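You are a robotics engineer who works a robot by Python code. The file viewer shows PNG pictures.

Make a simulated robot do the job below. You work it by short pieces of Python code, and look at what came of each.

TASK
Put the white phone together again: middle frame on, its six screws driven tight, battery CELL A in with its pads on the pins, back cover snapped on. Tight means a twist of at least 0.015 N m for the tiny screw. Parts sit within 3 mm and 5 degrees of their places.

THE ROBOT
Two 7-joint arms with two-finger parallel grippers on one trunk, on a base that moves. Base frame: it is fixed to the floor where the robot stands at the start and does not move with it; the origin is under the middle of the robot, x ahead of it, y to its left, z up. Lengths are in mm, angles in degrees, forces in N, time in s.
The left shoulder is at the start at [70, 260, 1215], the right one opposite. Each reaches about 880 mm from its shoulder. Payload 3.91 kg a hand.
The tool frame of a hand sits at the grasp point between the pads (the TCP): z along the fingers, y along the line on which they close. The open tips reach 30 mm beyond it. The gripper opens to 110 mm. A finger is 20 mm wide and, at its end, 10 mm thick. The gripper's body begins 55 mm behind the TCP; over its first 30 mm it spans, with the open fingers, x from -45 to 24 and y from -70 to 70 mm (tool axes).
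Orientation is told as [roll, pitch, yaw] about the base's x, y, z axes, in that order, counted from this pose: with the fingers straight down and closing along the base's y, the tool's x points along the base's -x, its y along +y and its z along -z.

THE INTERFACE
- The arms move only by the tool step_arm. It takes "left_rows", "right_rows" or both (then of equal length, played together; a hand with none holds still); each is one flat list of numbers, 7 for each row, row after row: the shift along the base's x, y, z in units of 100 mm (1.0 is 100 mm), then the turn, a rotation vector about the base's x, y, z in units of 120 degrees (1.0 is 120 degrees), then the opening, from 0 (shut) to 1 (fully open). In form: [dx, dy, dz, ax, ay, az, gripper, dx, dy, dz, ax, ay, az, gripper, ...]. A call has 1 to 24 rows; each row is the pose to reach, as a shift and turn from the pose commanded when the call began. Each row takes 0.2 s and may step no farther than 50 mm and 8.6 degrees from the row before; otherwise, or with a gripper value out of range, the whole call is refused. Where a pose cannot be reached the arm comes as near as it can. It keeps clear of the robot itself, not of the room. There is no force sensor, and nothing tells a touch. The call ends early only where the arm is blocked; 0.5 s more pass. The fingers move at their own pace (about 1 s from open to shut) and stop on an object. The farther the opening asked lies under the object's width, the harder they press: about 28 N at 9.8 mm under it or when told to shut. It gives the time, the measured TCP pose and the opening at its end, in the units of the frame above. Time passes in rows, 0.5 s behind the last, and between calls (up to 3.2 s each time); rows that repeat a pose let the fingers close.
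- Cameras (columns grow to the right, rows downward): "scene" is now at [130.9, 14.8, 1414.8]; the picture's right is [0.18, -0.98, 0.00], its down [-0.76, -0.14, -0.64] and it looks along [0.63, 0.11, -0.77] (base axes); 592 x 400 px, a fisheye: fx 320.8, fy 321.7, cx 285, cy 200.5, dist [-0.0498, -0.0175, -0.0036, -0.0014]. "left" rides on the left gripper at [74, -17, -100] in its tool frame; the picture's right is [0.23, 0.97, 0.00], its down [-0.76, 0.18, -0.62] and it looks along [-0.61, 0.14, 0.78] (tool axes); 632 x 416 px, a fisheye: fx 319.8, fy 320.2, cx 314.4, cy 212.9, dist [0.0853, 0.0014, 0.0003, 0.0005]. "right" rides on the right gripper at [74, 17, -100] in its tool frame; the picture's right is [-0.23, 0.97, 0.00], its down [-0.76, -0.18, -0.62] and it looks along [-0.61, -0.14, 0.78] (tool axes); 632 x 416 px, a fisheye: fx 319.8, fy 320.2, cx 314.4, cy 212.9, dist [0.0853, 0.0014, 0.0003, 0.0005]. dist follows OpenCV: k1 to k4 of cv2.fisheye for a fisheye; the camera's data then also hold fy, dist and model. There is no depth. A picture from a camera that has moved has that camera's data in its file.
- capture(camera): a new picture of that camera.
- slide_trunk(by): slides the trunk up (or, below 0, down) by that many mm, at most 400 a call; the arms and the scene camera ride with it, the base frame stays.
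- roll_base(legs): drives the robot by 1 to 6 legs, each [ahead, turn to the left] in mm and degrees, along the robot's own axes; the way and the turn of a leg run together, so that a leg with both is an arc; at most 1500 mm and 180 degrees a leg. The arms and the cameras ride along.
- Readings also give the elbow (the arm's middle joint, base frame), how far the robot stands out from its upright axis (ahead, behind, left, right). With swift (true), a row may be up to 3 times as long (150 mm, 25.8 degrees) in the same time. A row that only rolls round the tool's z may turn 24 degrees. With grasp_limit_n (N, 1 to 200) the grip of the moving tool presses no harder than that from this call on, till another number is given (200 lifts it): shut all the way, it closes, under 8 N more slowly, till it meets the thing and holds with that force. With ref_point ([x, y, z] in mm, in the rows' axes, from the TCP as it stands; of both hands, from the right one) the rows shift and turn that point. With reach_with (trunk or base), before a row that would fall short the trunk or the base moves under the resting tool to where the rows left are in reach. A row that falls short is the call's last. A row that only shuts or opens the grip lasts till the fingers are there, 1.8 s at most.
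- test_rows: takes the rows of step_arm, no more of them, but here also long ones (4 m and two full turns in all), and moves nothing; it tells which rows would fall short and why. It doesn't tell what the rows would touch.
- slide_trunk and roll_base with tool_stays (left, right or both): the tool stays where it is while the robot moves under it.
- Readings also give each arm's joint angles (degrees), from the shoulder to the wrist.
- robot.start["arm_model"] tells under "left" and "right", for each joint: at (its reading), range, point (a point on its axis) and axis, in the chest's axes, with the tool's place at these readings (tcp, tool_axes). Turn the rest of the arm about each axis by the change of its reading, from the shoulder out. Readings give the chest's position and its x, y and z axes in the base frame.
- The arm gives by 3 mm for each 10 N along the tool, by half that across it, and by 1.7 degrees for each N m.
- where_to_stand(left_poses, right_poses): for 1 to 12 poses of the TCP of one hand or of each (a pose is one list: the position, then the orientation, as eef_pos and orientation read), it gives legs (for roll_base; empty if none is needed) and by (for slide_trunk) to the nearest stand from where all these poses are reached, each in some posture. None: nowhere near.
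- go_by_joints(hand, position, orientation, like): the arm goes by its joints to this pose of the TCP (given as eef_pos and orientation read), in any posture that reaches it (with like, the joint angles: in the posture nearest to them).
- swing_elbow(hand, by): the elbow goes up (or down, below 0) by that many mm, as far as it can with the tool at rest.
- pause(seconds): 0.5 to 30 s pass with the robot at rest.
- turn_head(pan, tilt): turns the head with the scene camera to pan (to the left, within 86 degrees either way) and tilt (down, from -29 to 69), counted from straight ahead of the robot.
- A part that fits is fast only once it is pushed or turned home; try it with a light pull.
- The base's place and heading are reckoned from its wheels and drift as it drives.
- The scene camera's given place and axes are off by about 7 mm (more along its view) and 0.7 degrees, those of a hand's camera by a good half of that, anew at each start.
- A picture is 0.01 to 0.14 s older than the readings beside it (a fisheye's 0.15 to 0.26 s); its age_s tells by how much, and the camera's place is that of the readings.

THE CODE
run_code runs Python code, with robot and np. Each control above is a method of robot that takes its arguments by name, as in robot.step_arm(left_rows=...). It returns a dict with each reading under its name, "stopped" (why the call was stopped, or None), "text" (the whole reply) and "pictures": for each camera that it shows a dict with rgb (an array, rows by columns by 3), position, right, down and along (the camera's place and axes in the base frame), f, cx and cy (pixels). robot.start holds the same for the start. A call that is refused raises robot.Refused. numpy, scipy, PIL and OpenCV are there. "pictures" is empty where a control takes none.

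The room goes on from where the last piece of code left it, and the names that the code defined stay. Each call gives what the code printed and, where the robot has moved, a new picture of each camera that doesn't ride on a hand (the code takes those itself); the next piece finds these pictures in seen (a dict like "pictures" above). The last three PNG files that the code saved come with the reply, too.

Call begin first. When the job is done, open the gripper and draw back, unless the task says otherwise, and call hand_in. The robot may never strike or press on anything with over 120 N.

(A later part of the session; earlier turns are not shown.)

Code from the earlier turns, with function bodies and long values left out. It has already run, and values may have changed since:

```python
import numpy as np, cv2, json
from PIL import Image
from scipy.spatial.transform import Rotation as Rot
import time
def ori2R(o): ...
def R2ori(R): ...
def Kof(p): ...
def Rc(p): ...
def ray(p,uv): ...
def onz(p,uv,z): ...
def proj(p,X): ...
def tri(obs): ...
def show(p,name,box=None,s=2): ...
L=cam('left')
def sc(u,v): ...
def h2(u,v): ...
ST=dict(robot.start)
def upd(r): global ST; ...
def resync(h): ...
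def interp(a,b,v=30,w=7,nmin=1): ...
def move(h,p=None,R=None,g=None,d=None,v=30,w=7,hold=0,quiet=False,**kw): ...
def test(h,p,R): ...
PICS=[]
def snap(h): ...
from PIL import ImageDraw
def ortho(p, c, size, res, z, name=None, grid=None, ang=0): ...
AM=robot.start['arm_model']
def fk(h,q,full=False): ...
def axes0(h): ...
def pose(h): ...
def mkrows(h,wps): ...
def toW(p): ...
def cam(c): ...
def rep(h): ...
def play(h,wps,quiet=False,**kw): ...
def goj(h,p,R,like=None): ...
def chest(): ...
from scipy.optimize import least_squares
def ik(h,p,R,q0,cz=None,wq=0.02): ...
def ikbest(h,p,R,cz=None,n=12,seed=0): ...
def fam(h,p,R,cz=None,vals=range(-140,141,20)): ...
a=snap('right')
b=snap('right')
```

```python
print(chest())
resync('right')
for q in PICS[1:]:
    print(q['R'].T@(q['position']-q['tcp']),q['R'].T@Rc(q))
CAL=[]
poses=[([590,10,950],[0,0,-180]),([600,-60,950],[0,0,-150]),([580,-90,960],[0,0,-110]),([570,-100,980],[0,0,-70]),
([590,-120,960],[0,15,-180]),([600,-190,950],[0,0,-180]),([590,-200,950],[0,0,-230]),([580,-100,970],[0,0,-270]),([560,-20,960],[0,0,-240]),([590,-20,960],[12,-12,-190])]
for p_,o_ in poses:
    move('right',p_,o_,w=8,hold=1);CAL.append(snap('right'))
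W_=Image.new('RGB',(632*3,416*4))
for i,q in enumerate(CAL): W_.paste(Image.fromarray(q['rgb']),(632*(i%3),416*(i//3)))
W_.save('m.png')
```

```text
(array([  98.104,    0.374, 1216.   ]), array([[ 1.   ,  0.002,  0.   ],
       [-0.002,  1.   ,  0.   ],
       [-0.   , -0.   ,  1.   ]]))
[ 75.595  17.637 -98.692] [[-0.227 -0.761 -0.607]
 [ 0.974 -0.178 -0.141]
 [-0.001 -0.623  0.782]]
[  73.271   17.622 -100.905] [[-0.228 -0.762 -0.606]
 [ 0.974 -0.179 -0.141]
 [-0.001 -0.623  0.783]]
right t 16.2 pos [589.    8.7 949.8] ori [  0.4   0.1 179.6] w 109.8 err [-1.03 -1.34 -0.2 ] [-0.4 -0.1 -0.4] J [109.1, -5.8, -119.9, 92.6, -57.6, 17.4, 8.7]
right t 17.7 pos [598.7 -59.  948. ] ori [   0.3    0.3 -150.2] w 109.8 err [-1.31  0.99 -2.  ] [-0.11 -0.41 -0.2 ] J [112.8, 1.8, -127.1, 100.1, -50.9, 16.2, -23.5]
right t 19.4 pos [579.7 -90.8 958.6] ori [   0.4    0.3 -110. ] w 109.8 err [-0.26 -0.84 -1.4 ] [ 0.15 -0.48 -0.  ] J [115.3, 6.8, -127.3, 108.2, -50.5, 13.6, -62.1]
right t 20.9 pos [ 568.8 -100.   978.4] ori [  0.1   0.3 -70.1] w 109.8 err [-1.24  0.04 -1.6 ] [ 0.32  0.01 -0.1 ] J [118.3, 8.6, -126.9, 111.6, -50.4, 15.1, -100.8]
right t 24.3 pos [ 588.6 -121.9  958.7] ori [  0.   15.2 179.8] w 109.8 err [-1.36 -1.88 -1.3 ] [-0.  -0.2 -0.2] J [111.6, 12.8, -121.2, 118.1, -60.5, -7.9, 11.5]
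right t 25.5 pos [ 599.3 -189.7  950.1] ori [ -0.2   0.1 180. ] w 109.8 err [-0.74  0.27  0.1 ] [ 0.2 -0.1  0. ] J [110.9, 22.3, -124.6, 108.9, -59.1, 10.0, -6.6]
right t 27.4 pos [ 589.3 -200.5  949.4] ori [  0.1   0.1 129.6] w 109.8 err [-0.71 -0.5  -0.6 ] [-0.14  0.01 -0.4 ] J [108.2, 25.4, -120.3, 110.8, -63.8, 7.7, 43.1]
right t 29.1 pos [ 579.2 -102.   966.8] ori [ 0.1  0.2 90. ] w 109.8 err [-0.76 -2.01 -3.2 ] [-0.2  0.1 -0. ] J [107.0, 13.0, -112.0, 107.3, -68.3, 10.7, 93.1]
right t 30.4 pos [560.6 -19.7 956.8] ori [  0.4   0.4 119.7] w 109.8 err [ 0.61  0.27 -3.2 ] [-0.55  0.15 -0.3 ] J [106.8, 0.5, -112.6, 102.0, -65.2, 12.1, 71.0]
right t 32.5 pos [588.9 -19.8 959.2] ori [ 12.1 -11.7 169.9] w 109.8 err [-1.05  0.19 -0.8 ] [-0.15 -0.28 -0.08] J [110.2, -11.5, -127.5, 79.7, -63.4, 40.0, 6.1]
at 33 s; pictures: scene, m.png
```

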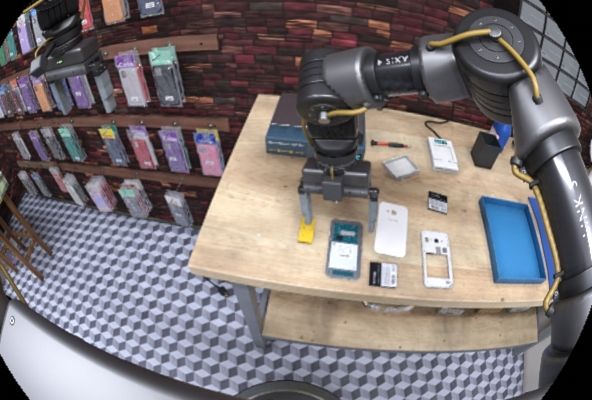

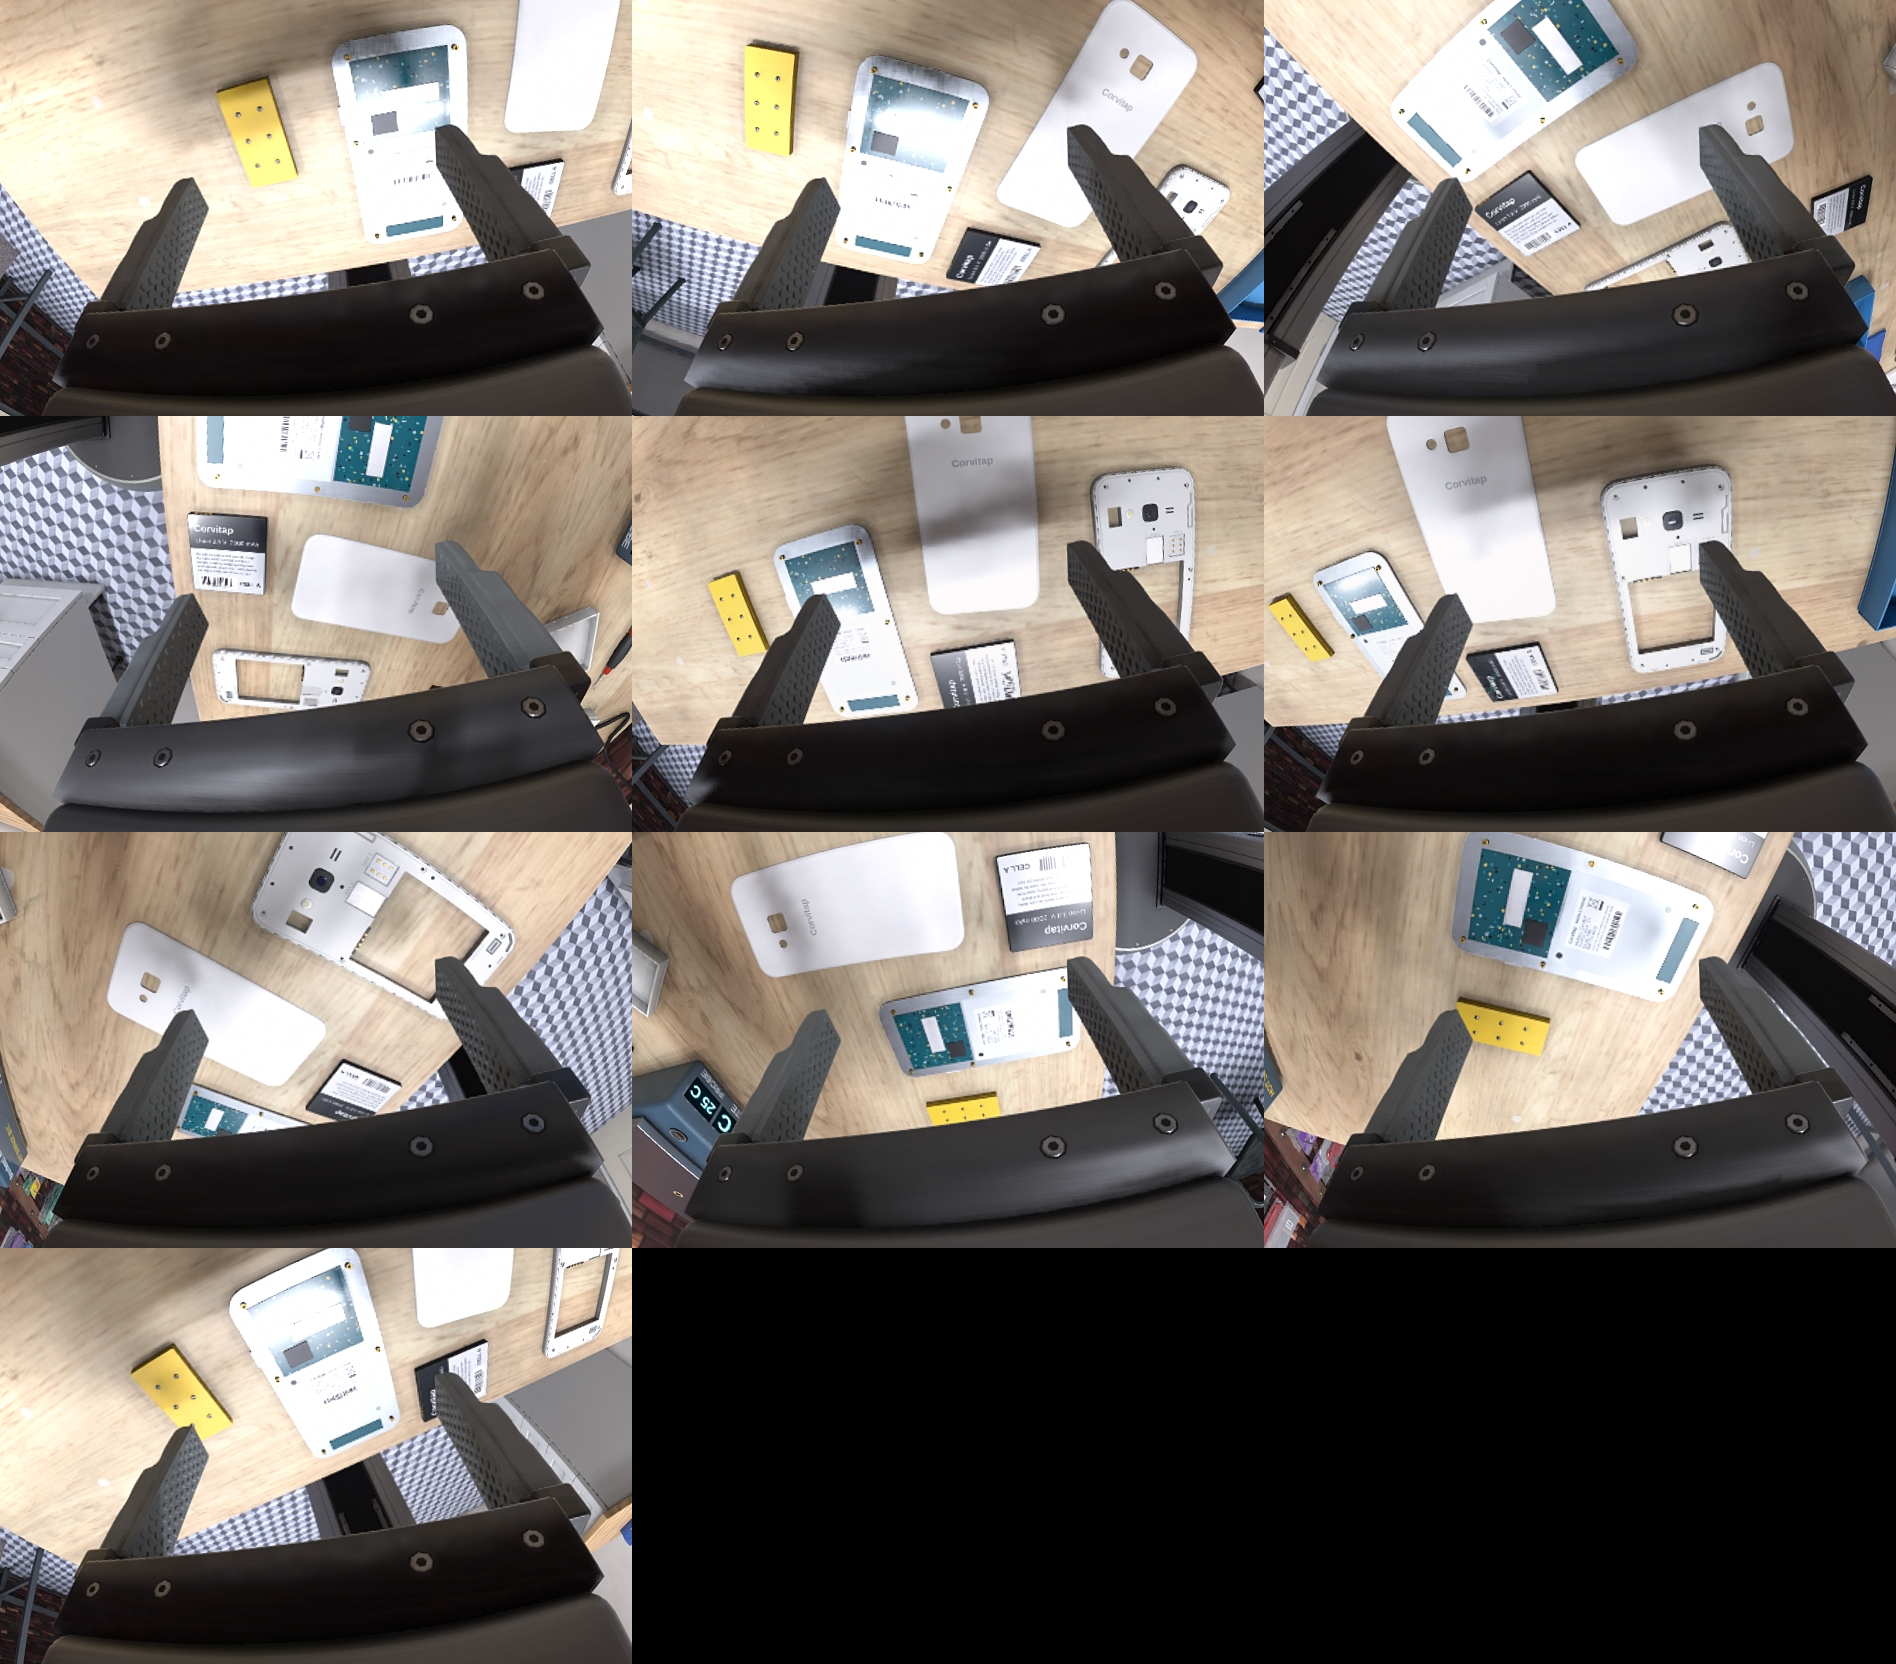

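```python
CN={'right':np.array([74,17,-100.]),'left':np.array([74,-17,-100.])}
M=np.mean([q['R'].T@Rc(q) for q in CAL],0);print(M)
print([np.round(Rot.from_matrix(q['R'].T@Rc(q)@M.T).as_rotvec(degrees=True),2) for q in CAL])
for q,(p_,o_) in zip(CAL,poses):
    Rcmd=ori2R(o_)
    print(q['R'].T@(q['position']-q['tcp']),' tcp-cmd',q['tcp']-p_,' cam-cmd',q['position']-(p_+Rcmd@CN['right']), ' camtcp-cmd', q['position']-Rc(q)@M.T@CN['right']-p_)
for i in range(3):
    r=upd(robot.pause(seconds=0.5));q=snap('right');print(pose('right')[0],R2ori(pose('right')[1]),q['position'],q['along'],ST['right_joint angles'],ST['chest position'])
```

```text
[[-0.228 -0.762 -0.606]
 [ 0.974 -0.178 -0.142]
 [-0.    -0.623  0.782]]
[array([ 0.08,  0.05, -0.11]), array([-0.04,  0.05, -0.02]), array([0.  , 0.  , 0.01]), array([-0.03, -0.12,  0.04]), array([-0.01, -0.04, -0.11]), array([-0.17,  0.  ,  0.05]), array([0.  , 0.  , 0.04]), array([0.04, 0.11, 0.  ]), array([ 0.08, -0.07, -0.  ]), array([0.04, 0.01, 0.09])]
[  73.369   17.328 -101.154]  tcp-cmd [-1.026 -1.341 -0.2  ]  cam-cmd [-1.952 -1.473  1.2  ]  camtcp-cmd [-1.602 -1.657  0.919]
[  74.002   18.12  -101.32 ]  tcp-cmd [-1.309  0.993 -2.   ]  cam-cmd [-1.399 -0.035 -0.2  ]  camtcp-cmd [-0.654 -0.023 -0.749]
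[  73.186   17.838 -100.096]  tcp-cmd [-0.261 -0.844 -1.4  ]  cam-cmd [-0.588 -2.15  -0.8  ]  camtcp-cmd [ 0.223 -1.878 -1.3  ]
[  71.979   17.318 -101.794]  tcp-cmd [-1.238  0.045 -1.6  ]  cam-cmd [-0.105 -2.294  0.6  ]  camtcp-cmd [-0.176 -1.956  0.33 ]
[  74.549   15.698 -100.676]  tcp-cmd [-1.36  -1.884 -1.3  ]  cam-cmd [-1.466 -0.741 -0.345]  camtcp-cmd [-1.108 -0.737 -0.477]
[  73.379   17.716 -100.335]  tcp-cmd [-0.739  0.265  0.1  ]  cam-cmd [-1.536 -0.801  0.5  ]  camtcp-cmd [-1.343 -0.674  0.376]
[  72.993   17.283 -100.443]  tcp-cmd [-0.706 -0.504 -0.6  ]  cam-cmd [-2.015  0.099  0.   ]  camtcp-cmd [-1.519  0.12  -0.16 ]
[  74.627   17.078 -101.41 ]  tcp-cmd [-0.765 -2.011 -3.2  ]  cam-cmd [-0.666 -2.284 -1.5  ]  camtcp-cmd [-0.779 -2.831 -1.916]
[  74.31    18.472 -101.657]  tcp-cmd [ 0.608  0.267 -3.2  ]  cam-cmd [-0.633  0.123 -0.9  ]  camtcp-cmd [-0.455 -0.547 -1.413]
[  74.185   18.845 -101.492]  tcp-cmd [-1.054  0.188 -0.8  ]  cam-cmd [-1.193 -1.287  1.451]  camtcp-cmd [-0.711 -1.198  0.923]
[588.845 -19.547 959.2  ] [ 12.1 -11.7 169.8] [ 681.555  -33.193 1045.2  ] [-0.747  0.109 -0.656] [110.2, -11.5, -127.5, 79.8, -63.4, 39.9, 6.2] [91.3, 40.4, 1216.5]
[589.059 -19.314 959.1  ] [ 12.1 -11.7 169.8] [ 681.728  -33.051 1045.1  ] [-0.747  0.11  -0.656] [110.2, -11.5, -127.5, 79.7, -63.4, 39.9, 6.1] [91.2, 40.5, 1216.5]
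[589.059 -19.314 959.   ] [ 12.1 -11.7 169.8] [ 681.677  -32.919 1045.   ] [-0.747  0.109 -0.656] [110.1, -11.5, -127.5, 79.7, -63.4, 39.9, 6.1] [91.2, 40.5, 1216.5]
at 34 s; pictures: scene
```

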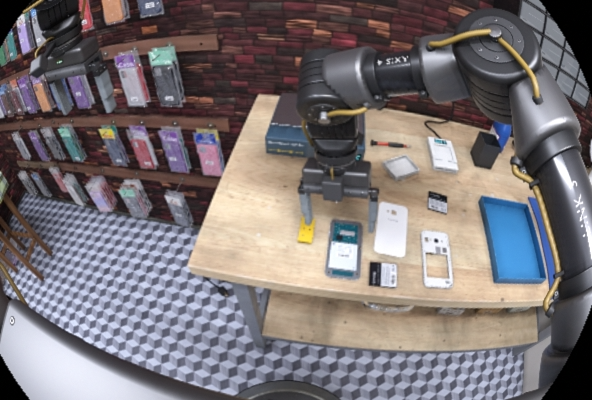

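```python
from scipy.sparse import lil_matrix
ZT=875.
def gmask(q):
    m=np.full((416,632),255,np.uint8)
    if q['cam']=='scene': return np.full(q['rgb'].shape[:2],255,np.uint8)
    if q['cam']=='right': body=[(0,416),(40,372),(78,296),(125,298),(300,290),(520,236),(565,228),(600,258),(612,330),(632,380),(632,416)]
    else: body=[(25,416),(50,285),(75,238),(98,214),(140,222),(330,262),(490,280),(530,284),(560,350),(590,416)]
    cv2.fillPoly(m,[np.array(body,np.int32)],0)
    # fingers by model
    w=q['w']/2;C=CNc[q['cam']];Mm=Mc[q['cam']]
    pp=dict(q);pp['position']=C;pp['right'],pp['down'],pp['along']=Mm.T
    for s in(-1,1):
        P=[(x,s*(w+y),z) for x in(-12,12) for y,z in((-2,33),(12,33),(-2,-50),(22,-50),(18,5))]
        uv=proj(pp,P);cv2.fillConvexPoly(m,cv2.convexHull(uv.astype(np.int32)),0)
    return cv2.erode(m,np.ones((7,7),np.uint8))
Mc={'right':Rot.from_matrix(M).as_matrix(),'left':None};CNc={'right':np.array([73.7,17.5,-100.7]),'left':np.array([73.7,-17.5,-100.7])}
Mc['left']=Rot.from_matrix(ori2R(robot.start['left_orientation']).T@Rc(L)).as_matrix()
GX0,GX1,GY0,GY1,GR=470,780,-330,230,0.4
def g2w(ij,z=None):
    ij=np.array(ij,float).reshape(-1,2) # col,row
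    return np.c_[GX1-ij[:,1]*GR,GY1-ij[:,0]*GR,np.full(len(ij),ZT if z is None else z)]
def w2g(X):
    X=np.array(X,float).reshape(-1,3);return np.c_[(GY1-X[:,1])/GR,(GX1-X[:,0])/GR]
GH,GW=int((GX1-GX0)/GR),int((GY1-GY0)/GR)
_jj,_ii=np.meshgrid(np.arange(GW),np.arange(GH));GRID=np.c_[_jj.ravel(),_ii.ravel()]
def gortho(q,z=None,maxd=330):
    X=g2w(GRID,z);uv=proj(q,X).astype(np.float32)
    mx,my=uv[:,0].reshape(GH,GW),uv[:,1].reshape(GH,GW)
    g=cv2.cvtColor(q['rgb'],cv2.COLOR_RGB2GRAY).astype(np.float32)
    im=cv2.remap(g,mx,my,cv2.INTER_CUBIC)
    mk=cv2.remap(gmask(q),mx,my,cv2.INTER_NEAREST,borderValue=0)
    d=X-q['position'];dist=np.linalg.norm(d,axis=1)
    mk[((dist>maxd)|(-d[:,2]/dist<0.5)).reshape(GH,GW)]=0
    lg=np.log(np.maximum(im,0)+20);hp=cv2.GaussianBlur(lg,(0,0),1.0)-cv2.GaussianBlur(lg,(0,0),6)
    return hp,mk
def ncc(A,B,pt,ptb,hs,sr):
    x,y=int(round(pt[0])),int(round(pt[1]));xb,yb=int(round(ptb[0])),int(round(ptb[1]))
    if min(x,y)<hs or min(xb,yb)<hs+sr or x+hs>=A.shape[1] or y+hs>=A.shape[0] or xb+hs+sr>=B.shape[1] or yb+hs+sr>=B.shape[0]: return None
    t=A[y-hs:y+hs+1,x-hs:x+hs+1];s=B[yb-hs-sr:yb+hs+sr+1,xb-hs-sr:xb+hs+sr+1]
    c=cv2.matchTemplate(s,t,cv2.TM_CCOEFF_NORMED);_,mx,_,(j,i)=cv2.minMaxLoc(c)
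    if i in(0,2*sr) or j in(0,2*sr): return None
    n=c[i-1:i+2,j-1:j+2].astype(float)
    gx=(n[1,2]-n[1,0])/2;gy=(n[2,1]-n[0,1])/2
    H=np.array([[n[1,2]+n[1,0]-2*n[1,1],(n[2,2]+n[0,0]-n[0,2]-n[2,0])/4],[0,n[2,1]+n[0,1]-2*n[1,1]]]);H[1,0]=H[0,1]
    ev=np.linalg.eigvalsh(-H)
    if ev[0]<0.012: return None
    dd=-np.linalg.solve(H,[gx,gy])
    if np.abs(dd).max()>1: return None
    return np.array([xb-sr+j+dd[0],yb-sr+i+dd[1]]),mx
def tracks(views,sr=22,hs=14,thr=0.72,nf=150,zz=878):
    O=[gortho(q,zz) for q in views]
    E=[cv2.erode(o[1],np.ones((2*hs+9,2*hs+9),np.uint8),borderValue=0) for o in O]
    T=[];taken=np.full((GH,GW),255,np.uint8)
    for a,q in enumerate(views):
        nh=np.clip(O[a][0],-.08,.08)
        f=cv2.goodFeaturesToTrack(nh,nf,0.003,18,mask=E[a]&taken,blockSize=15)
        if f is None: continue
        for pt in f.reshape(-1,2):
            tr=[(a,proj(q,g2w(pt,zz))[0])]
            for b in range(len(views)):
                if b==a or not E[b][int(pt[1]),int(pt[0])]: continue
                m=ncc(O[a][0],O[b][0],pt,pt,hs,sr)
                if m and m[1]>thr: tr.append((b,proj(views[b],g2w(m[0],zz))[0]))
            if len(tr)>=3: T.append(tr);cv2.circle(taken,(int(pt[0]),int(pt[1])),10,0,-1)
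    return T,O
t0=time.time()
V=PICS[1:3]+CAL
T,O=tracks(V)
print(len(T),sum(len(t) for t in T),time.time()-t0,np.bincount([v for t in T for v,_ in t]))
Image.fromarray(np.vstack([np.clip(128+O[i][0]*1200,0,255)*(O[i][1]>0) for i in(2,6)]).astype(np.uint8)).save('o.png')
```

```text
882 4246 8.567468881607056 [453 383 329 446 403 389 348 184 198 399 325 389]
at 34 s; pictures: o.png
```

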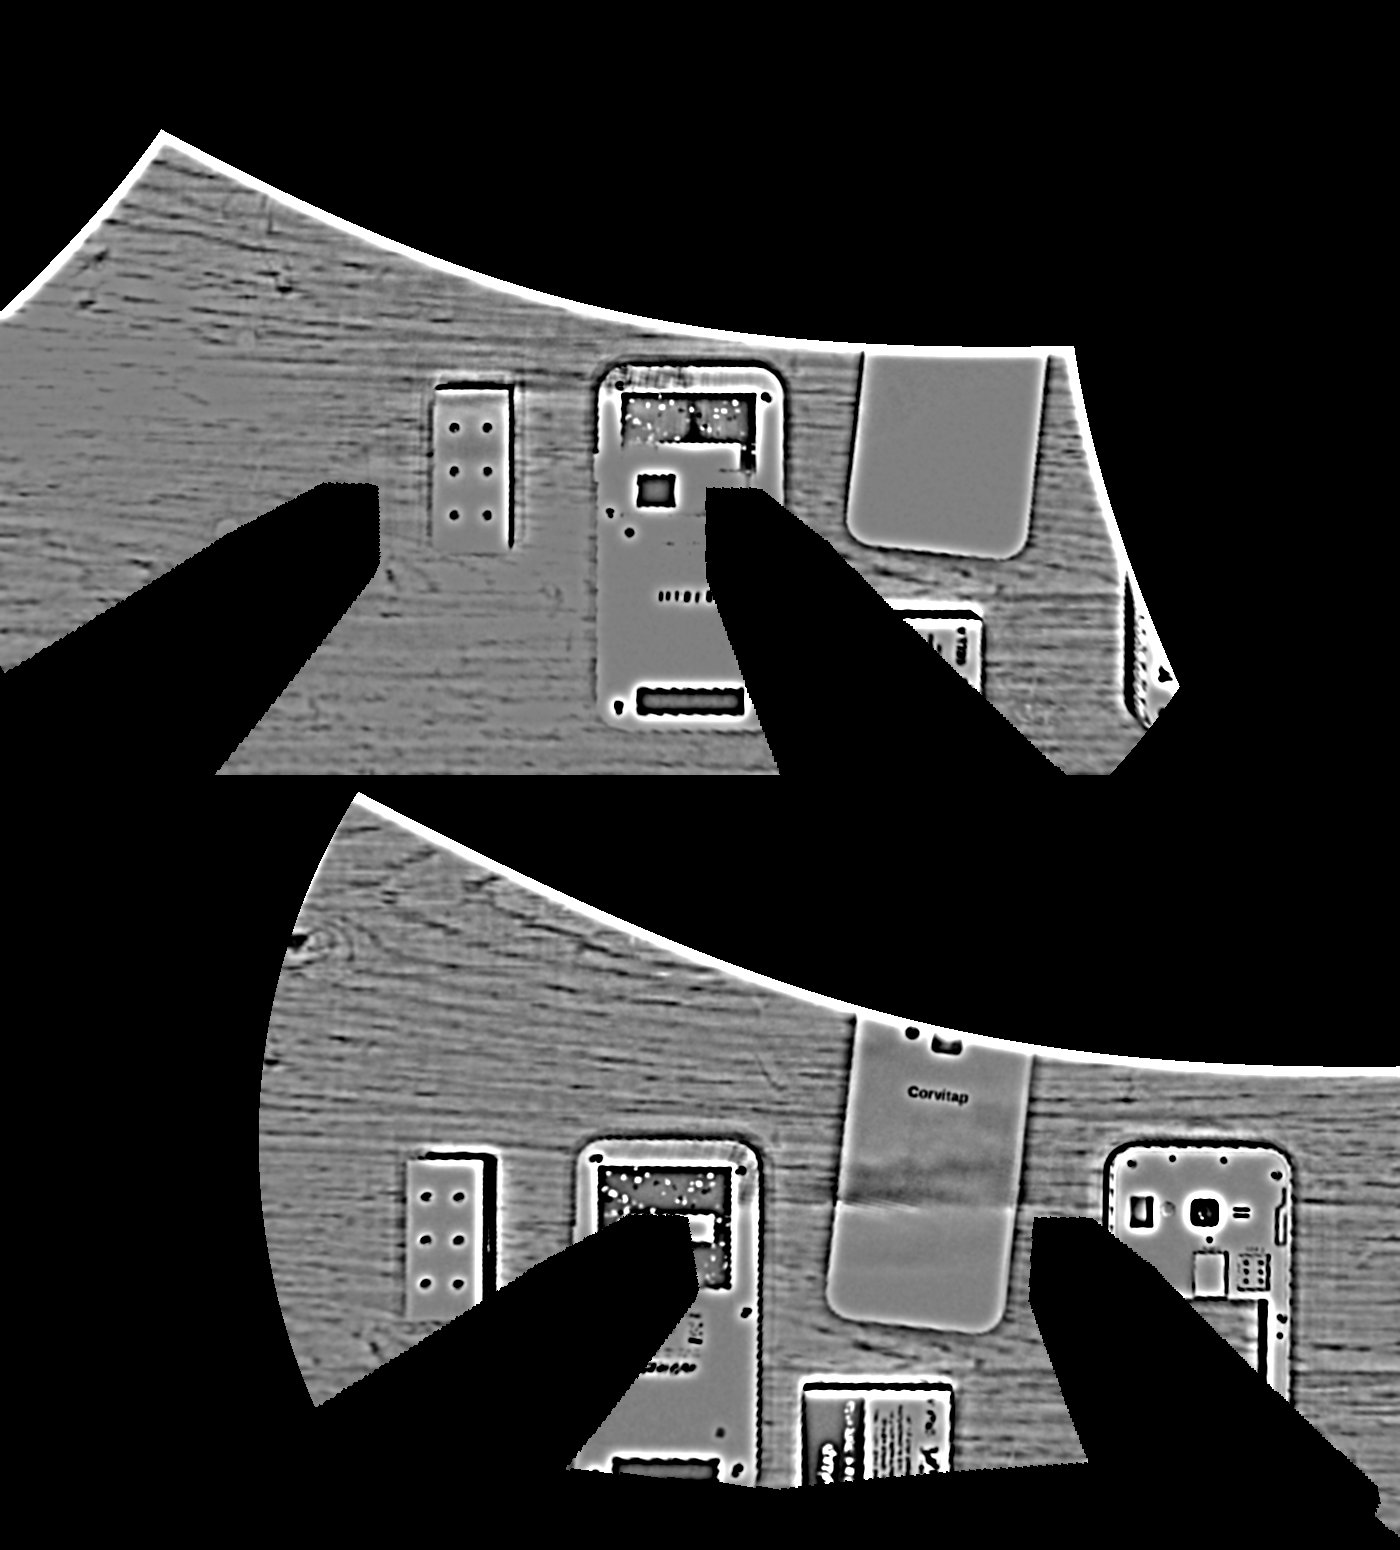

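```python
import scipy.sparse as sp, scipy.sparse.linalg as spl
def pc(Xc,q):
    r=np.hypot(Xc[:,0],Xc[:,1]); th=np.arctan2(r,Xc[:,2]); k=q['dist']
    td=th*(1+k[0]*th**2+k[1]*th**4+k[2]*th**6+k[3]*th**8);s=td/np.maximum(r,1e-9)
    return np.c_[q['f']*Xc[:,0]*s+q['cx'],q['fy']*Xc[:,1]*s+q['cy']]
def pcJ(Xc,q):
    u=pc(Xc,q);return u,np.stack([(pc(Xc+e*1e-3,q)-u)/1e-3 for e in np.eye(3)],2)
def skew(v):
    z=np.zeros(len(v));return np.stack([np.c_[z,-v[:,2],v[:,1]],np.c_[v[:,2],z,-v[:,0]],np.c_[-v[:,1],v[:,0],z]],1)
def orth(Mx):
    U,_,Vt=np.linalg.svd(Mx);return U@Vt
M0={'right':Mc['right'].copy(),'left':Mc['left'].copy()};C0={k:v.copy() for k,v in CNc.items()}
def toolread(q):
    # tool pose from the two noisy readings
    if 'raw' not in q: q['raw']=(q['position'].copy(),orth(Rc(q)))
    pos,Rcam=q['raw'];h=q['cam']
    Ra=Rcam@M0[h].T;Rt=orth(Ra+q['R'])
    return (pos-Ra@C0[h]+q['tcp'])/2,Rt
def setpose(q,c,Rm):
    if 'raw' not in q: q['raw']=(q['position'].copy(),orth(Rc(q)))
    q['position']=np.array(c);q['right'],q['down'],q['along']=Rm.T.copy()
def applyhe(q):
    p,R=toolread(q);setpose(q,p+R@CNc[q['cam']],R@Mc[q['cam']]);return q
def toolvis(q):
    R=Rc(q)@Mc[q['cam']].T;return q['position']-R@CNc[q['cam']],R
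def BA(V,T,iters=12,sp_=0.5,sr_=0.12,plane=None,verbose=True):
    nv=len(V);hs=['right','left']
    vi=np.array([v for t in T for v,_ in t]);pi=np.array([i for i,t in enumerate(T) for _ in t]);uv=np.array([u for t in T for _,u in t])
    X=np.array([onz(V[t[0][0]],t[0][1],878)[0] for t in T])
    C=np.array([q['position'] for q in V]);RR=np.array([orth(Rc(q)) for q in V]);TR=[toolread(q) for q in V]
    n=6*nv+13+3*len(T);o=6*nv+13;zt=ZT
    for it in range(iters):
        Xc=np.einsum('nij,ni->nj',RR[vi],X[pi]-C[vi]);u,J=pcJ(Xc,V[0]);r=u-uv
        e=np.linalg.norm(r,axis=1);sc_=max(0.25,4*0.6**it);w=1/np.sqrt(1+(e/sc_)**2)/0.4
        JX=np.einsum('nab,ncb->nac',J,RR[vi]);Jr=J@skew(Xc)
        blk=np.concatenate([-JX,Jr,JX],2)*w[:,None,None]
        cols=np.c_[6*vi[:,None]+np.arange(6),o+3*pi[:,None]+np.arange(3)]
        A=sp.csr_matrix((blk.ravel(),(np.repeat(np.arange(2*len(vi)),9),np.repeat(cols,2,0).ravel())),shape=(2*len(vi),n));b=(r*w[:,None]).ravel()
        P=sp.lil_matrix((6*nv+12+len(T),n));pb=np.zeros(6*nv+12+len(T));pr=[]
        for v,q in enumerate(V):
            h=q['cam'];k=6*nv+6*hs.index(h);tp,tR=TR[v]
            e1=C[v]-(tp+tR@CNc[h]);e2=Rot.from_matrix((tR@Mc[h]).T@RR[v]).as_rotvec();s2=np.radians(sr_)
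            P[6*v:6*v+3,6*v:6*v+3]=np.eye(3)/sp_;P[6*v:6*v+3,k:k+3]=-tR/sp_;pb[6*v:6*v+3]=e1/sp_
            P[6*v+3:6*v+6,6*v+3:6*v+6]=np.eye(3)/s2;P[6*v+3:6*v+6,k+3:k+6]=-np.eye(3)/s2;pb[6*v+3:6*v+6]=e2/s2;pr.append(np.r_[e1,np.degrees(e2)])
        for i,h in enumerate(hs):
            k=6*nv+6*i
            P[k:k+3,k:k+3]=np.eye(3)/3;pb[k:k+3]=(CNc[h]-C0[h])/3
            P[k+3:k+6,k+3:k+6]=np.eye(3)/0.01;pb[k+3:k+6]=Rot.from_matrix(M0[h].T@Mc[h]).as_rotvec()/0.01
        for i in range(len(T)):
            s=0.05 if (plane is not None and plane[i]) else 30
            P[6*nv+12+i,o+3*i+2]=1/s;P[6*nv+12+i,o-1]=-1/s;pb[6*nv+12+i]=(X[i,2]-zt)/s
        A=sp.vstack([A,P.tocsr()]).tocsr();b=np.r_[b,pb]
        d=-spl.spsolve((A.T@A+1e-6*sp.eye(n)).tocsc(),A.T@b)
        for v in range(nv): C[v]+=d[6*v:6*v+3];RR[v]=RR[v]@Rot.from_rotvec(d[6*v+3:6*v+6]).as_matrix()
        for i,h in enumerate(hs):
            k=6*nv+6*i;CNc[h]=CNc[h]+d[k:k+3];Mc[h]=Mc[h]@Rot.from_rotvec(d[k+3:k+6]).as_matrix()
        X+=d[o:].reshape(-1,3);zt+=d[o-1]
    for v,q in enumerate(V): setpose(q,C[v],RR[v])
    if verbose:
        print('median err',np.median(e),'inl',np.mean(e<.6),'zt',zt);print(np.round(pr,2))
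        for h in hs: print(h,CNc[h],np.degrees(Rot.from_matrix(M0[h].T@Mc[h]).as_rotvec()))
    ee=np.array([np.median(e[pi==i]) for i in range(len(T))])
    return X,ee,zt
for q in V: toolread(q)
X,ee,zt=BA(V,T)
g=ee<.3
print(np.histogram(X[g,2],np.arange(868,890,.5)))
```

```text
median err 0.14062628086600543 inl 0.8699952896844089 zt 883.5259820500643
[[-0.13  0.43  1.06 -0.15  0.7  -0.86]
 [ 0.42 -0.67  2.5  -0.04 -0.    0.02]
 [-0.56  0.36 -0.89 -0.14 -0.01 -0.03]
 [-0.11 -1.55 -0.23  0.   -0.01 -0.15]
 [ 1.89  0.14 -0.26 -0.01 -1.51  2.  ]
 [-1.58 -0.23 -0.03  0.04  0.07  0.23]
 [ 0.54  1.39 -0.24 -0.01  0.24 -0.24]
 [-0.34 -0.83 -0.64  0.15 -0.04 -0.05]
 [ 0.9   0.38 -0.31  0.17  0.68 -1.08]
 [-0.84  0.4   0.34  0.05 -0.11  0.14]
 [ 0.22 -0.09 -0.03  0.05 -0.06  0.04]
 [-0.4   0.27 -1.27 -0.13  0.04 -0.05]]
right [ 71.12   19.016 -96.042] [-0.157 -0.136 -0.181]
left [  73.7  -17.5 -100.7] [0. 0. 0.]
(array([  0,   0,   0,   0,   0,   0,   0,   0,   0,   0,   0,   0,   0,   0,   0,   0,   1,   0,   0,   0,   0,   0,   0,   0,   1,   0,  17, 173, 129,  72,
        37,   5,   4,  20,  68,  75,  66,  22,   3,   3,   2,   1,  19]), array([868. , 868.5, 869. , 869.5, 870. , 870.5, 871. , 871.5, 872. , 872.5, 873. , 873.5, 874. , 874.5, 875. , 875.5, 876. , 876.5, 877. , 877.5, 878. ,
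       878.5, 879. , 879.5, 880. , 880.5, 881. , 881.5, 882. , 882.5, 883. , 883.5, 884. , 884.5, 885. , 885.5, 886. , 886.5, 887. , 887.5, 888. , 888.5,
       889. , 889.5]))
at 34 s; pictures: none, as the robot has not moved
```

```python
def look(h,s=0.5):
    upd(robot.pause(seconds=s));return applyhe(snap(h))
CAL2=[]
poses=[([590,-20,960],[0,30,-180]),([560,-60,960],[-25,25,-180]),([590,-100,960],[-25,0,-180]),([600,-120,960],[0,-25,-180]),([590,-150,960],[25,0,-180]),
([580,-130,960],[25,0,-120]),([560,-120,960],[0,25,-90]),([580,-40,960],[-25,0,-100]),([590,-40,950],[0,0,-180]),([590,-60,960],[-25,0,-260]),([590,-160,960],[20,0,-260]),([590,-235,940],[0,0,-180])]
for p_,o_ in poses:
    r=move('right',p_,o_,w=8);CAL2.append(look('right'))
W_=Image.new('RGB',(632*3,416*4))
for i,q in enumerate(CAL2): W_.paste(Image.fromarray(q['rgb']),(632*(i%3),416*(i//3)))
W_.save('m.png')
```

```text
right t 35.7 pos [589.2 -19.4 959. ] ori [  0.2  30.3 180. ] w 109.8 err [-0.76  0.6  -1.  ] [-0.17 -0.3  -0.1 ] J [114.7, -9.2, -124.8, 115.2, -61.0, -18.8, 31.2]
right t 38.3 pos [559.8 -60.8 958.1] ori [-25.   25.1 179.8] w 109.8 err [-0.22 -0.77 -1.9 ] [-0.  -0.1 -0.2] J [106.4, 20.5, -121.8, 129.5, -38.5, -31.7, 1.2]
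right t 40.8 pos [ 590.1 -101.3  958. ] ori [-24.8   0.  179.7] w 109.8 err [ 0.08 -1.28 -2.  ] [-0.2  0.  -0.3] J [107.2, 27.1, -121.5, 111.6, -37.9, 8.8, -4.9]
right t 42.7 pos [ 599.4 -119.8  958.5] ori [  0.2 -24.9 179.8] w 109.8 err [-0.57  0.19 -1.5 ] [-0.18 -0.1  -0.12] J [108.7, 4.9, -130.5, 82.7, -60.6, 47.4, -15.8]
right t 44.7 pos [ 590.3 -149.   959. ] ori [  25.1    0.4 -179.8] w 109.8 err [ 0.3   0.97 -1.  ] [-0.1 -0.4  0.2] J [114.3, -3.9, -132.3, 100.9, -69.3, 19.6, 4.0]
right t 47.3 pos [ 579.4 -131.5  958.8] ori [  25.2    0.2 -120. ] w 109.8 err [-0.57 -1.46 -1.2 ] [ 0.07 -0.27 -0.  ] J [116.9, -0.5, -129.2, 121.0, -64.2, -9.4, -35.3]
right t 49.7 pos [ 559.3 -119.2  961. ] ori [  0.1  25.3 -90.3] w 109.8 err [-0.71  0.84  1.  ] [ 0.3  -0.09 -0.34] J [106.6, 32.2, -119.3, 119.0, -40.4, 5.0, -94.4]
right t 51.8 pos [580.1 -41.1 958.7] ori [ -24.7    0.1 -100.5] w 109.8 err [ 0.1  -1.05 -1.3 ] [ 0.05 -0.31 -0.5 ] J [106.1, 1.3, -122.5, 82.8, -58.2, 44.6, -86.5]
right t 55.0 pos [589.7 -40.2 949. ] ori [  0.2   0.2 179.5] w 109.8 err [-0.31 -0.19 -1.  ] [-0.2 -0.2 -0.5] J [102.3, 4.2, -109.5, 97.1, -70.3, 9.9, 2.7]
right t 58.3 pos [589.2 -59.1 958.7] ori [-24.8   0.3  99.7] w 109.8 err [-0.79  0.85 -1.3 ] [-0.33  0.15 -0.3 ] J [105.3, 7.2, -112.4, 118.6, -69.4, -20.5, 100.0]
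right t 60.5 pos [ 589.5 -161.9  959.4] ori [ 20.1   0.  100. ] w 109.8 err [-0.53 -1.91 -0.6 ] [-0.02  0.1   0.  ] J [106.7, 12.9, -121.3, 90.6, -71.7, 34.3, 63.1]
right t 63.7 pos [ 589.1 -235.2  939.9] ori [  0.    0.4 179.8] w 109.8 err [-0.87 -0.16 -0.1 ] [-0.  -0.4 -0.2] J [110.2, 29.0, -125.8, 111.9, -60.0, 6.8, -10.8]
at 64 s; pictures: scene, m.png
```

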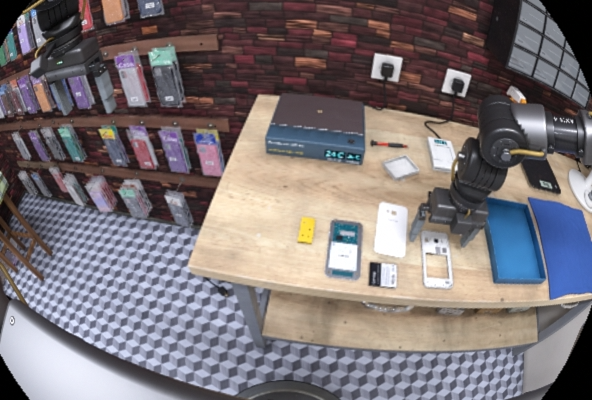

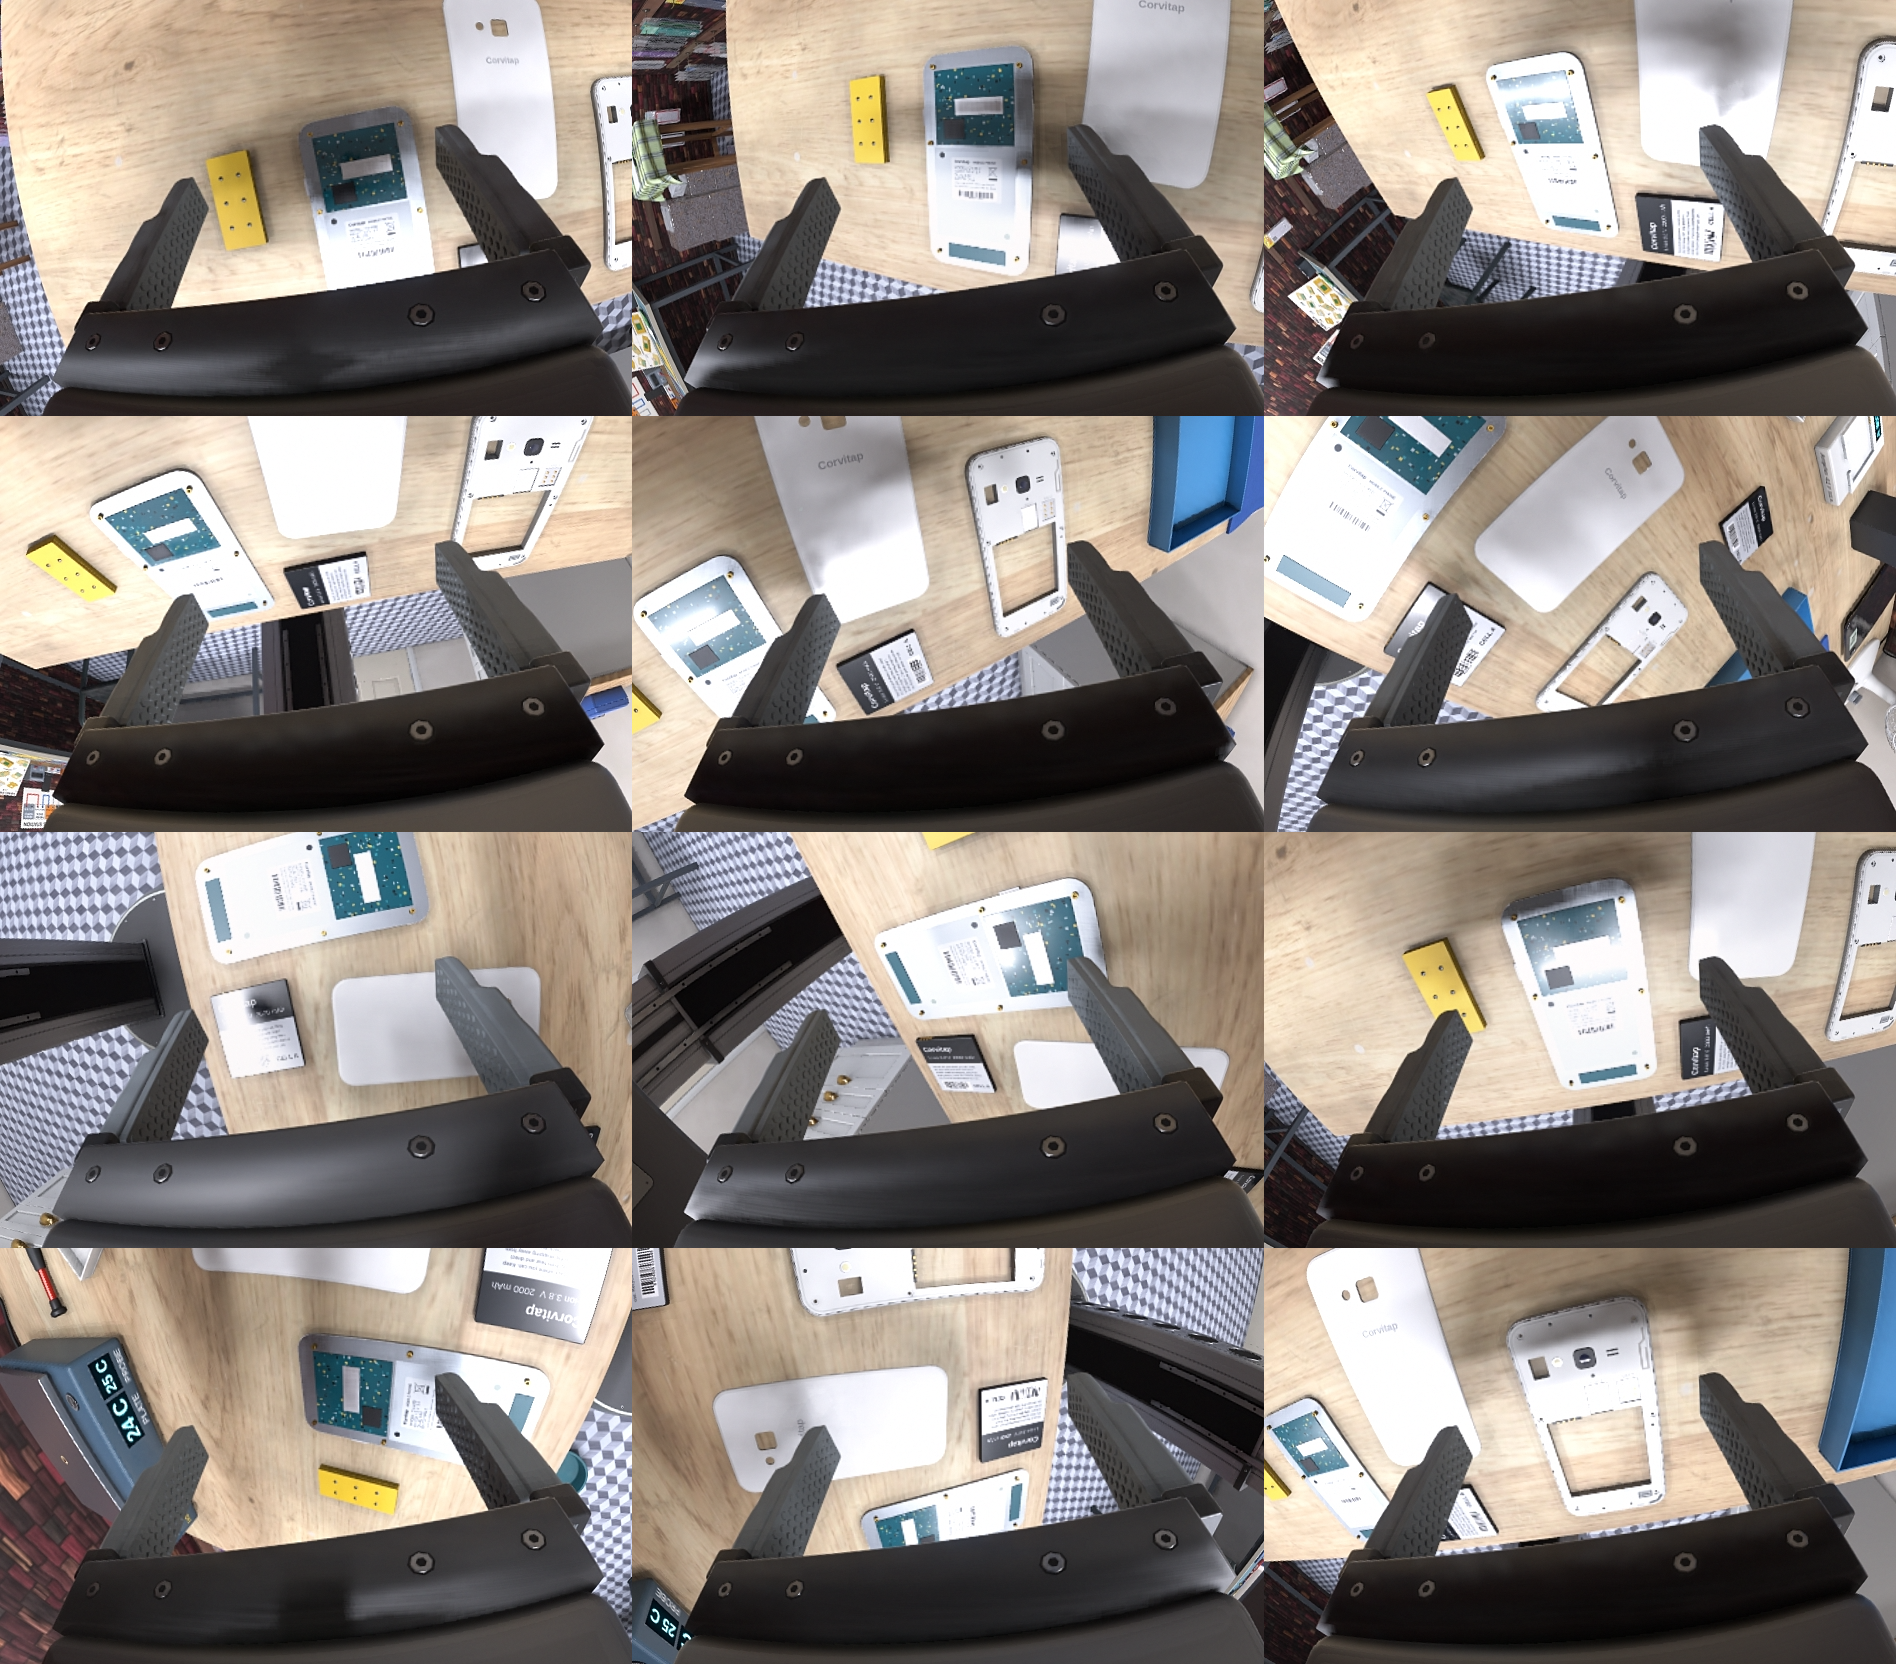

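```python
import inspect
def BA(V,T,iters=12,sp_=0.5,sr_=0.12,plane=None,verbose=True):
    nv=len(V);hs=['right','left']
    vi=np.array([v for t in T for v,_ in t]);pi=np.array([i for i,t in enumerate(T) for _ in t]);uv=np.array([u for t in T for _,u in t])
    X=np.array([onz(V[t[0][0]],t[0][1],ZT)[0] for t in T])
    C=np.array([q['position'] for q in V]);RR=np.array([orth(Rc(q)) for q in V]);TR=[toolread(q) for q in V]
    n=6*nv+13+3*len(T);o=6*nv+13;zt=ZT
    for it in range(iters):
        Xc=np.einsum('nij,ni->nj',RR[vi],X[pi]-C[vi]);u,J=pcJ(Xc,V[0]);r=u-uv
        e=np.linalg.norm(r,axis=1);sc_=max(0.25,4*0.6**it);w=1/np.sqrt(1+(e/sc_)**2)/0.3
        JX=np.einsum('nab,ncb->nac',J,RR[vi]);Jr=J@skew(Xc)
        blk=np.concatenate([-JX,Jr,JX],2)*w[:,None,None]
        cols=np.c_[6*vi[:,None]+np.arange(6),o+3*pi[:,None]+np.arange(3)]
        A=sp.csr_matrix((blk.ravel(),(np.repeat(np.arange(2*len(vi)),9),np.repeat(cols,2,0).ravel())),shape=(2*len(vi),n));b=(r*w[:,None]).ravel()
        P=sp.lil_matrix((6*nv+12+len(T),n));pb=np.zeros(6*nv+12+len(T));pr=[]
        for v,q in enumerate(V):
            h=q['cam'];k=6*nv+6*hs.index(h);tp,tR=TR[v];f=20 if q.get('loose') else 1
            e1=C[v]-(tp+tR@CNc[h]);e2=Rot.from_matrix((tR@Mc[h]).T@RR[v]).as_rotvec();s2=np.radians(sr_)*f;s1=sp_*f
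            P[6*v:6*v+3,6*v:6*v+3]=np.eye(3)/s1;P[6*v:6*v+3,k:k+3]=-tR/s1;pb[6*v:6*v+3]=e1/s1
            P[6*v+3:6*v+6,6*v+3:6*v+6]=np.eye(3)/s2;P[6*v+3:6*v+6,k+3:k+6]=-np.eye(3)/s2;pb[6*v+3:6*v+6]=e2/s2;pr.append(np.r_[e1,np.degrees(e2)])
        for i,h in enumerate(hs):
            k=6*nv+6*i
            P[k:k+3,k:k+3]=np.eye(3)/3;pb[k:k+3]=(CNc[h]-C0[h])/3
            P[k+3:k+6,k+3:k+6]=np.eye(3)/0.01;pb[k+3:k+6]=Rot.from_matrix(M0[h].T@Mc[h]).as_rotvec()/0.01
        for i in range(len(T)):
            s=0.1 if (plane is not None and plane[i]) else 300
            P[6*nv+12+i,o+3*i+2]=1/s;P[6*nv+12+i,o-1]=-1/s;pb[6*nv+12+i]=(X[i,2]-zt)/s
        A=sp.vstack([A,P.tocsr()]).tocsr();b=np.r_[b,pb]
        H=(A.T@A+1e-6*sp.eye(n)).tocsc();gv=A.T@b
        # Schur
        Haa=H[:o,:o].toarray();Hab=H[:o,o:];Hbb=H[o:,o:].tobsr((3,3));Hbb.sort_indices();Hbi=sp.bsr_matrix((np.linalg.inv(Hbb.data),Hbb.indices,Hbb.indptr))
        Y=Hab@Hbi;da=-np.linalg.solve(Haa-(Y@Hab.T).toarray(),gv[:o]-Y@gv[o:]);d=np.r_[da,-Hbi@(gv[o:]+Hab.T@da)]
        for v in range(nv): C[v]+=d[6*v:6*v+3];RR[v]=RR[v]@Rot.from_rotvec(d[6*v+3:6*v+6]).as_matrix()
        for i,h in enumerate(hs):
            k=6*nv+6*i;CNc[h]=CNc[h]+d[k:k+3];Mc[h]=Mc[h]@Rot.from_rotvec(d[k+3:k+6]).as_matrix()
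        X+=d[o:].reshape(-1,3);zt+=d[o-1]
    for v,q in enumerate(V): setpose(q,C[v],RR[v])
    if verbose:
        print('median err',np.median(e),'inl',np.mean(e<.6),'zt',zt);print(np.round(pr,2))
        for h in hs: print(h,CNc[h],np.degrees(Rot.from_matrix(M0[h].T@Mc[h]).as_rotvec()))
    ee=np.array([np.median(e[pi==i]) for i in range(len(T))])
    return X,ee,zt
for q in V: q['loose']=True
V=PICS[1:3]+CAL+CAL2
ZT=881.5
t0=time.time()
T,O=tracks(V,sr=14,zz=882,nf=100)
print(len(T),time.time()-t0)
X,ee,zt=BA(V,T)
g=ee<.3
hh=np.histogram(X[g,2],np.arange(868,895,.5));print([(float(b),int(a)) for a,b in zip(*hh) if a])
print(time.time()-t0)
```

```text
1320 29.9972140789032
median err 0.1495037672727877 inl 0.8718316594930655 zt 882.4359421570489
[[-0.14  0.74  1.22 -0.24  0.73 -0.83]
 [ 0.17 -0.57  2.61 -0.09 -0.02  0.05]
 [-0.79  0.49 -0.87 -0.19 -0.04 -0.  ]
 [ 0.23 -1.93 -0.13 -0.04 -0.07 -0.14]
 [ 3.42 -0.33 -0.08 -0.09 -1.69  2.01]
 [ 0.19  0.02  0.06 -0.02 -0.02  0.24]
 [ 0.18  1.55 -0.3  -0.07  0.27 -0.23]
 [-0.46 -1.06 -0.41  0.12 -0.08 -0.04]
 [ 0.83  0.78 -0.31  0.03  0.71 -1.19]
 [-0.98  2.28  0.61  0.09 -0.16  0.14]
 [-0.11  1.51  0.37  0.13 -0.01  0.09]
 [-0.29  0.97 -0.94 -0.17  0.05  0.  ]
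 [-0.48  0.03 -0.56  0.02 -0.    0.03]
 [ 0.4  -0.27 -0.42  0.03  0.03  0.04]
 [-0.13  0.16  0.11  0.   -0.    0.01]
 [-0.28  0.18  0.55 -0.06  0.08  0.04]
 [-0.22 -0.71 -0.35 -0.01 -0.06 -0.03]
 [-0.02  0.63  0.48 -0.09  0.02 -0.01]
 [-0.04 -0.21 -0.19  0.01 -0.01 -0.02]
 [-0.03  0.81  0.08  0.07 -0.06 -0.04]
 [ 0.01 -0.45 -0.43 -0.08 -0.02  0.02]
 [ 0.45 -0.21  0.5  -0.03 -0.09 -0.02]
 [ 0.21  0.2  -0.09 -0.07  0.08  0.01]
 [ 0.12 -0.16  0.32  0.2   0.04 -0.03]]
right [ 72.225  18.117 -94.676] [-0.15  -0.038 -0.196]
left [  73.7  -17.5 -100.7] [0. 0. 0.]
[(877.0, 1), (878.5, 1), (879.5, 11), (880.0, 219), (880.5, 291), (881.0, 63), (881.5, 19), (882.0, 4), (882.5, 4), (883.0, 16), (883.5, 74), (884.0, 83), (884.5, 140), (885.0, 101), (885.5, 6), (886.0, 2), (886.5, 5), (887.0, 4), (887.5, 18)]
32.4728057384491
at 64 s; pictures: none, as the robot has not moved
```

```python
ZT=880.6
def mosaic(views,c,size,res,z,name=None,grid=10,pw=6,maxd=300,ang=0):
    acc=0;ws=0
    H=int(size[0]/res);W=int(size[1]/res)
    ii,jj=np.mgrid[0:H,0:W];a=-(ii-H/2)*res;b=-(jj-W/2)*res
    ca,sa=np.cos(np.radians(ang)),np.sin(np.radians(ang))
    Xg=np.c_[(c[0]+a*ca-b*sa).ravel(),(c[1]+a*sa+b*ca).ravel(),np.full(H*W,z)]
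    for q in views:
        uv=proj(q,Xg).astype(np.float32);mx,my=uv[:,0].reshape(H,W),uv[:,1].reshape(H,W)
        im=cv2.remap(q['rgb'],mx,my,cv2.INTER_CUBIC).astype(np.float32)
        mk=cv2.remap(cv2.blur(gmask(q),(9,9)),mx,my,cv2.INTER_LINEAR,borderValue=0)/255.
        d=Xg-q['position'];dist=np.linalg.norm(d,axis=1)
        w=(mk**4*((-d[:,2]/dist)*150/dist).reshape(H,W)**pw)[...,None]
        acc=acc+im*w;ws=ws+w
    img=np.clip(acc/np.maximum(ws,1e-12),0,255).astype(np.uint8)
    if name:
        im=Image.fromarray(img);d=ImageDraw.Draw(im);c0=c if ang==0 else (0,0)
        if grid:
            xs=np.arange(np.ceil((c0[0]-size[0]/2)/grid)*grid,c0[0]+size[0]/2,grid);ys=np.arange(np.ceil((c0[1]-size[1]/2)/grid)*grid,c0[1]+size[1]/2,grid)
            for x in xs:
                i=H/2-(x-c0[0])/res;d.line([(0,i),(12,i)],fill=(255,0,0));d.text((14,i-5),'%g'%x,fill=(255,0,0))
                for y in ys:
                    j=W/2-(y-c0[1])/res;d.line([(j-2,i),(j+2,i)],fill=(255,0,0));d.line([(j,i-2),(j,i+2)],fill=(255,0,0))
            for y in ys:
                j=W/2-(y-c0[1])/res;d.line([(j,0),(j,12)],fill=(255,0,0));d.text((j-8,14),'%g'%y,fill=(255,0,0))
        im.save(name)
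    return img
img=mosaic(V,(605,-110),(260,380),0.25,884,'o.png',20)
im=Image.open('o.png');d=ImageDraw.Draw(im)
for x in X[g&(X[:,2]>882)][::3]:
    d.text((760-(x[1]+110)/.25-6,520-(x[0]-605)/.25-5),'%.1f'%(x[2]-ZT),fill=(255,0,255))
im.save('o.png')
```

```text
at 64 s; pictures: o.png
```

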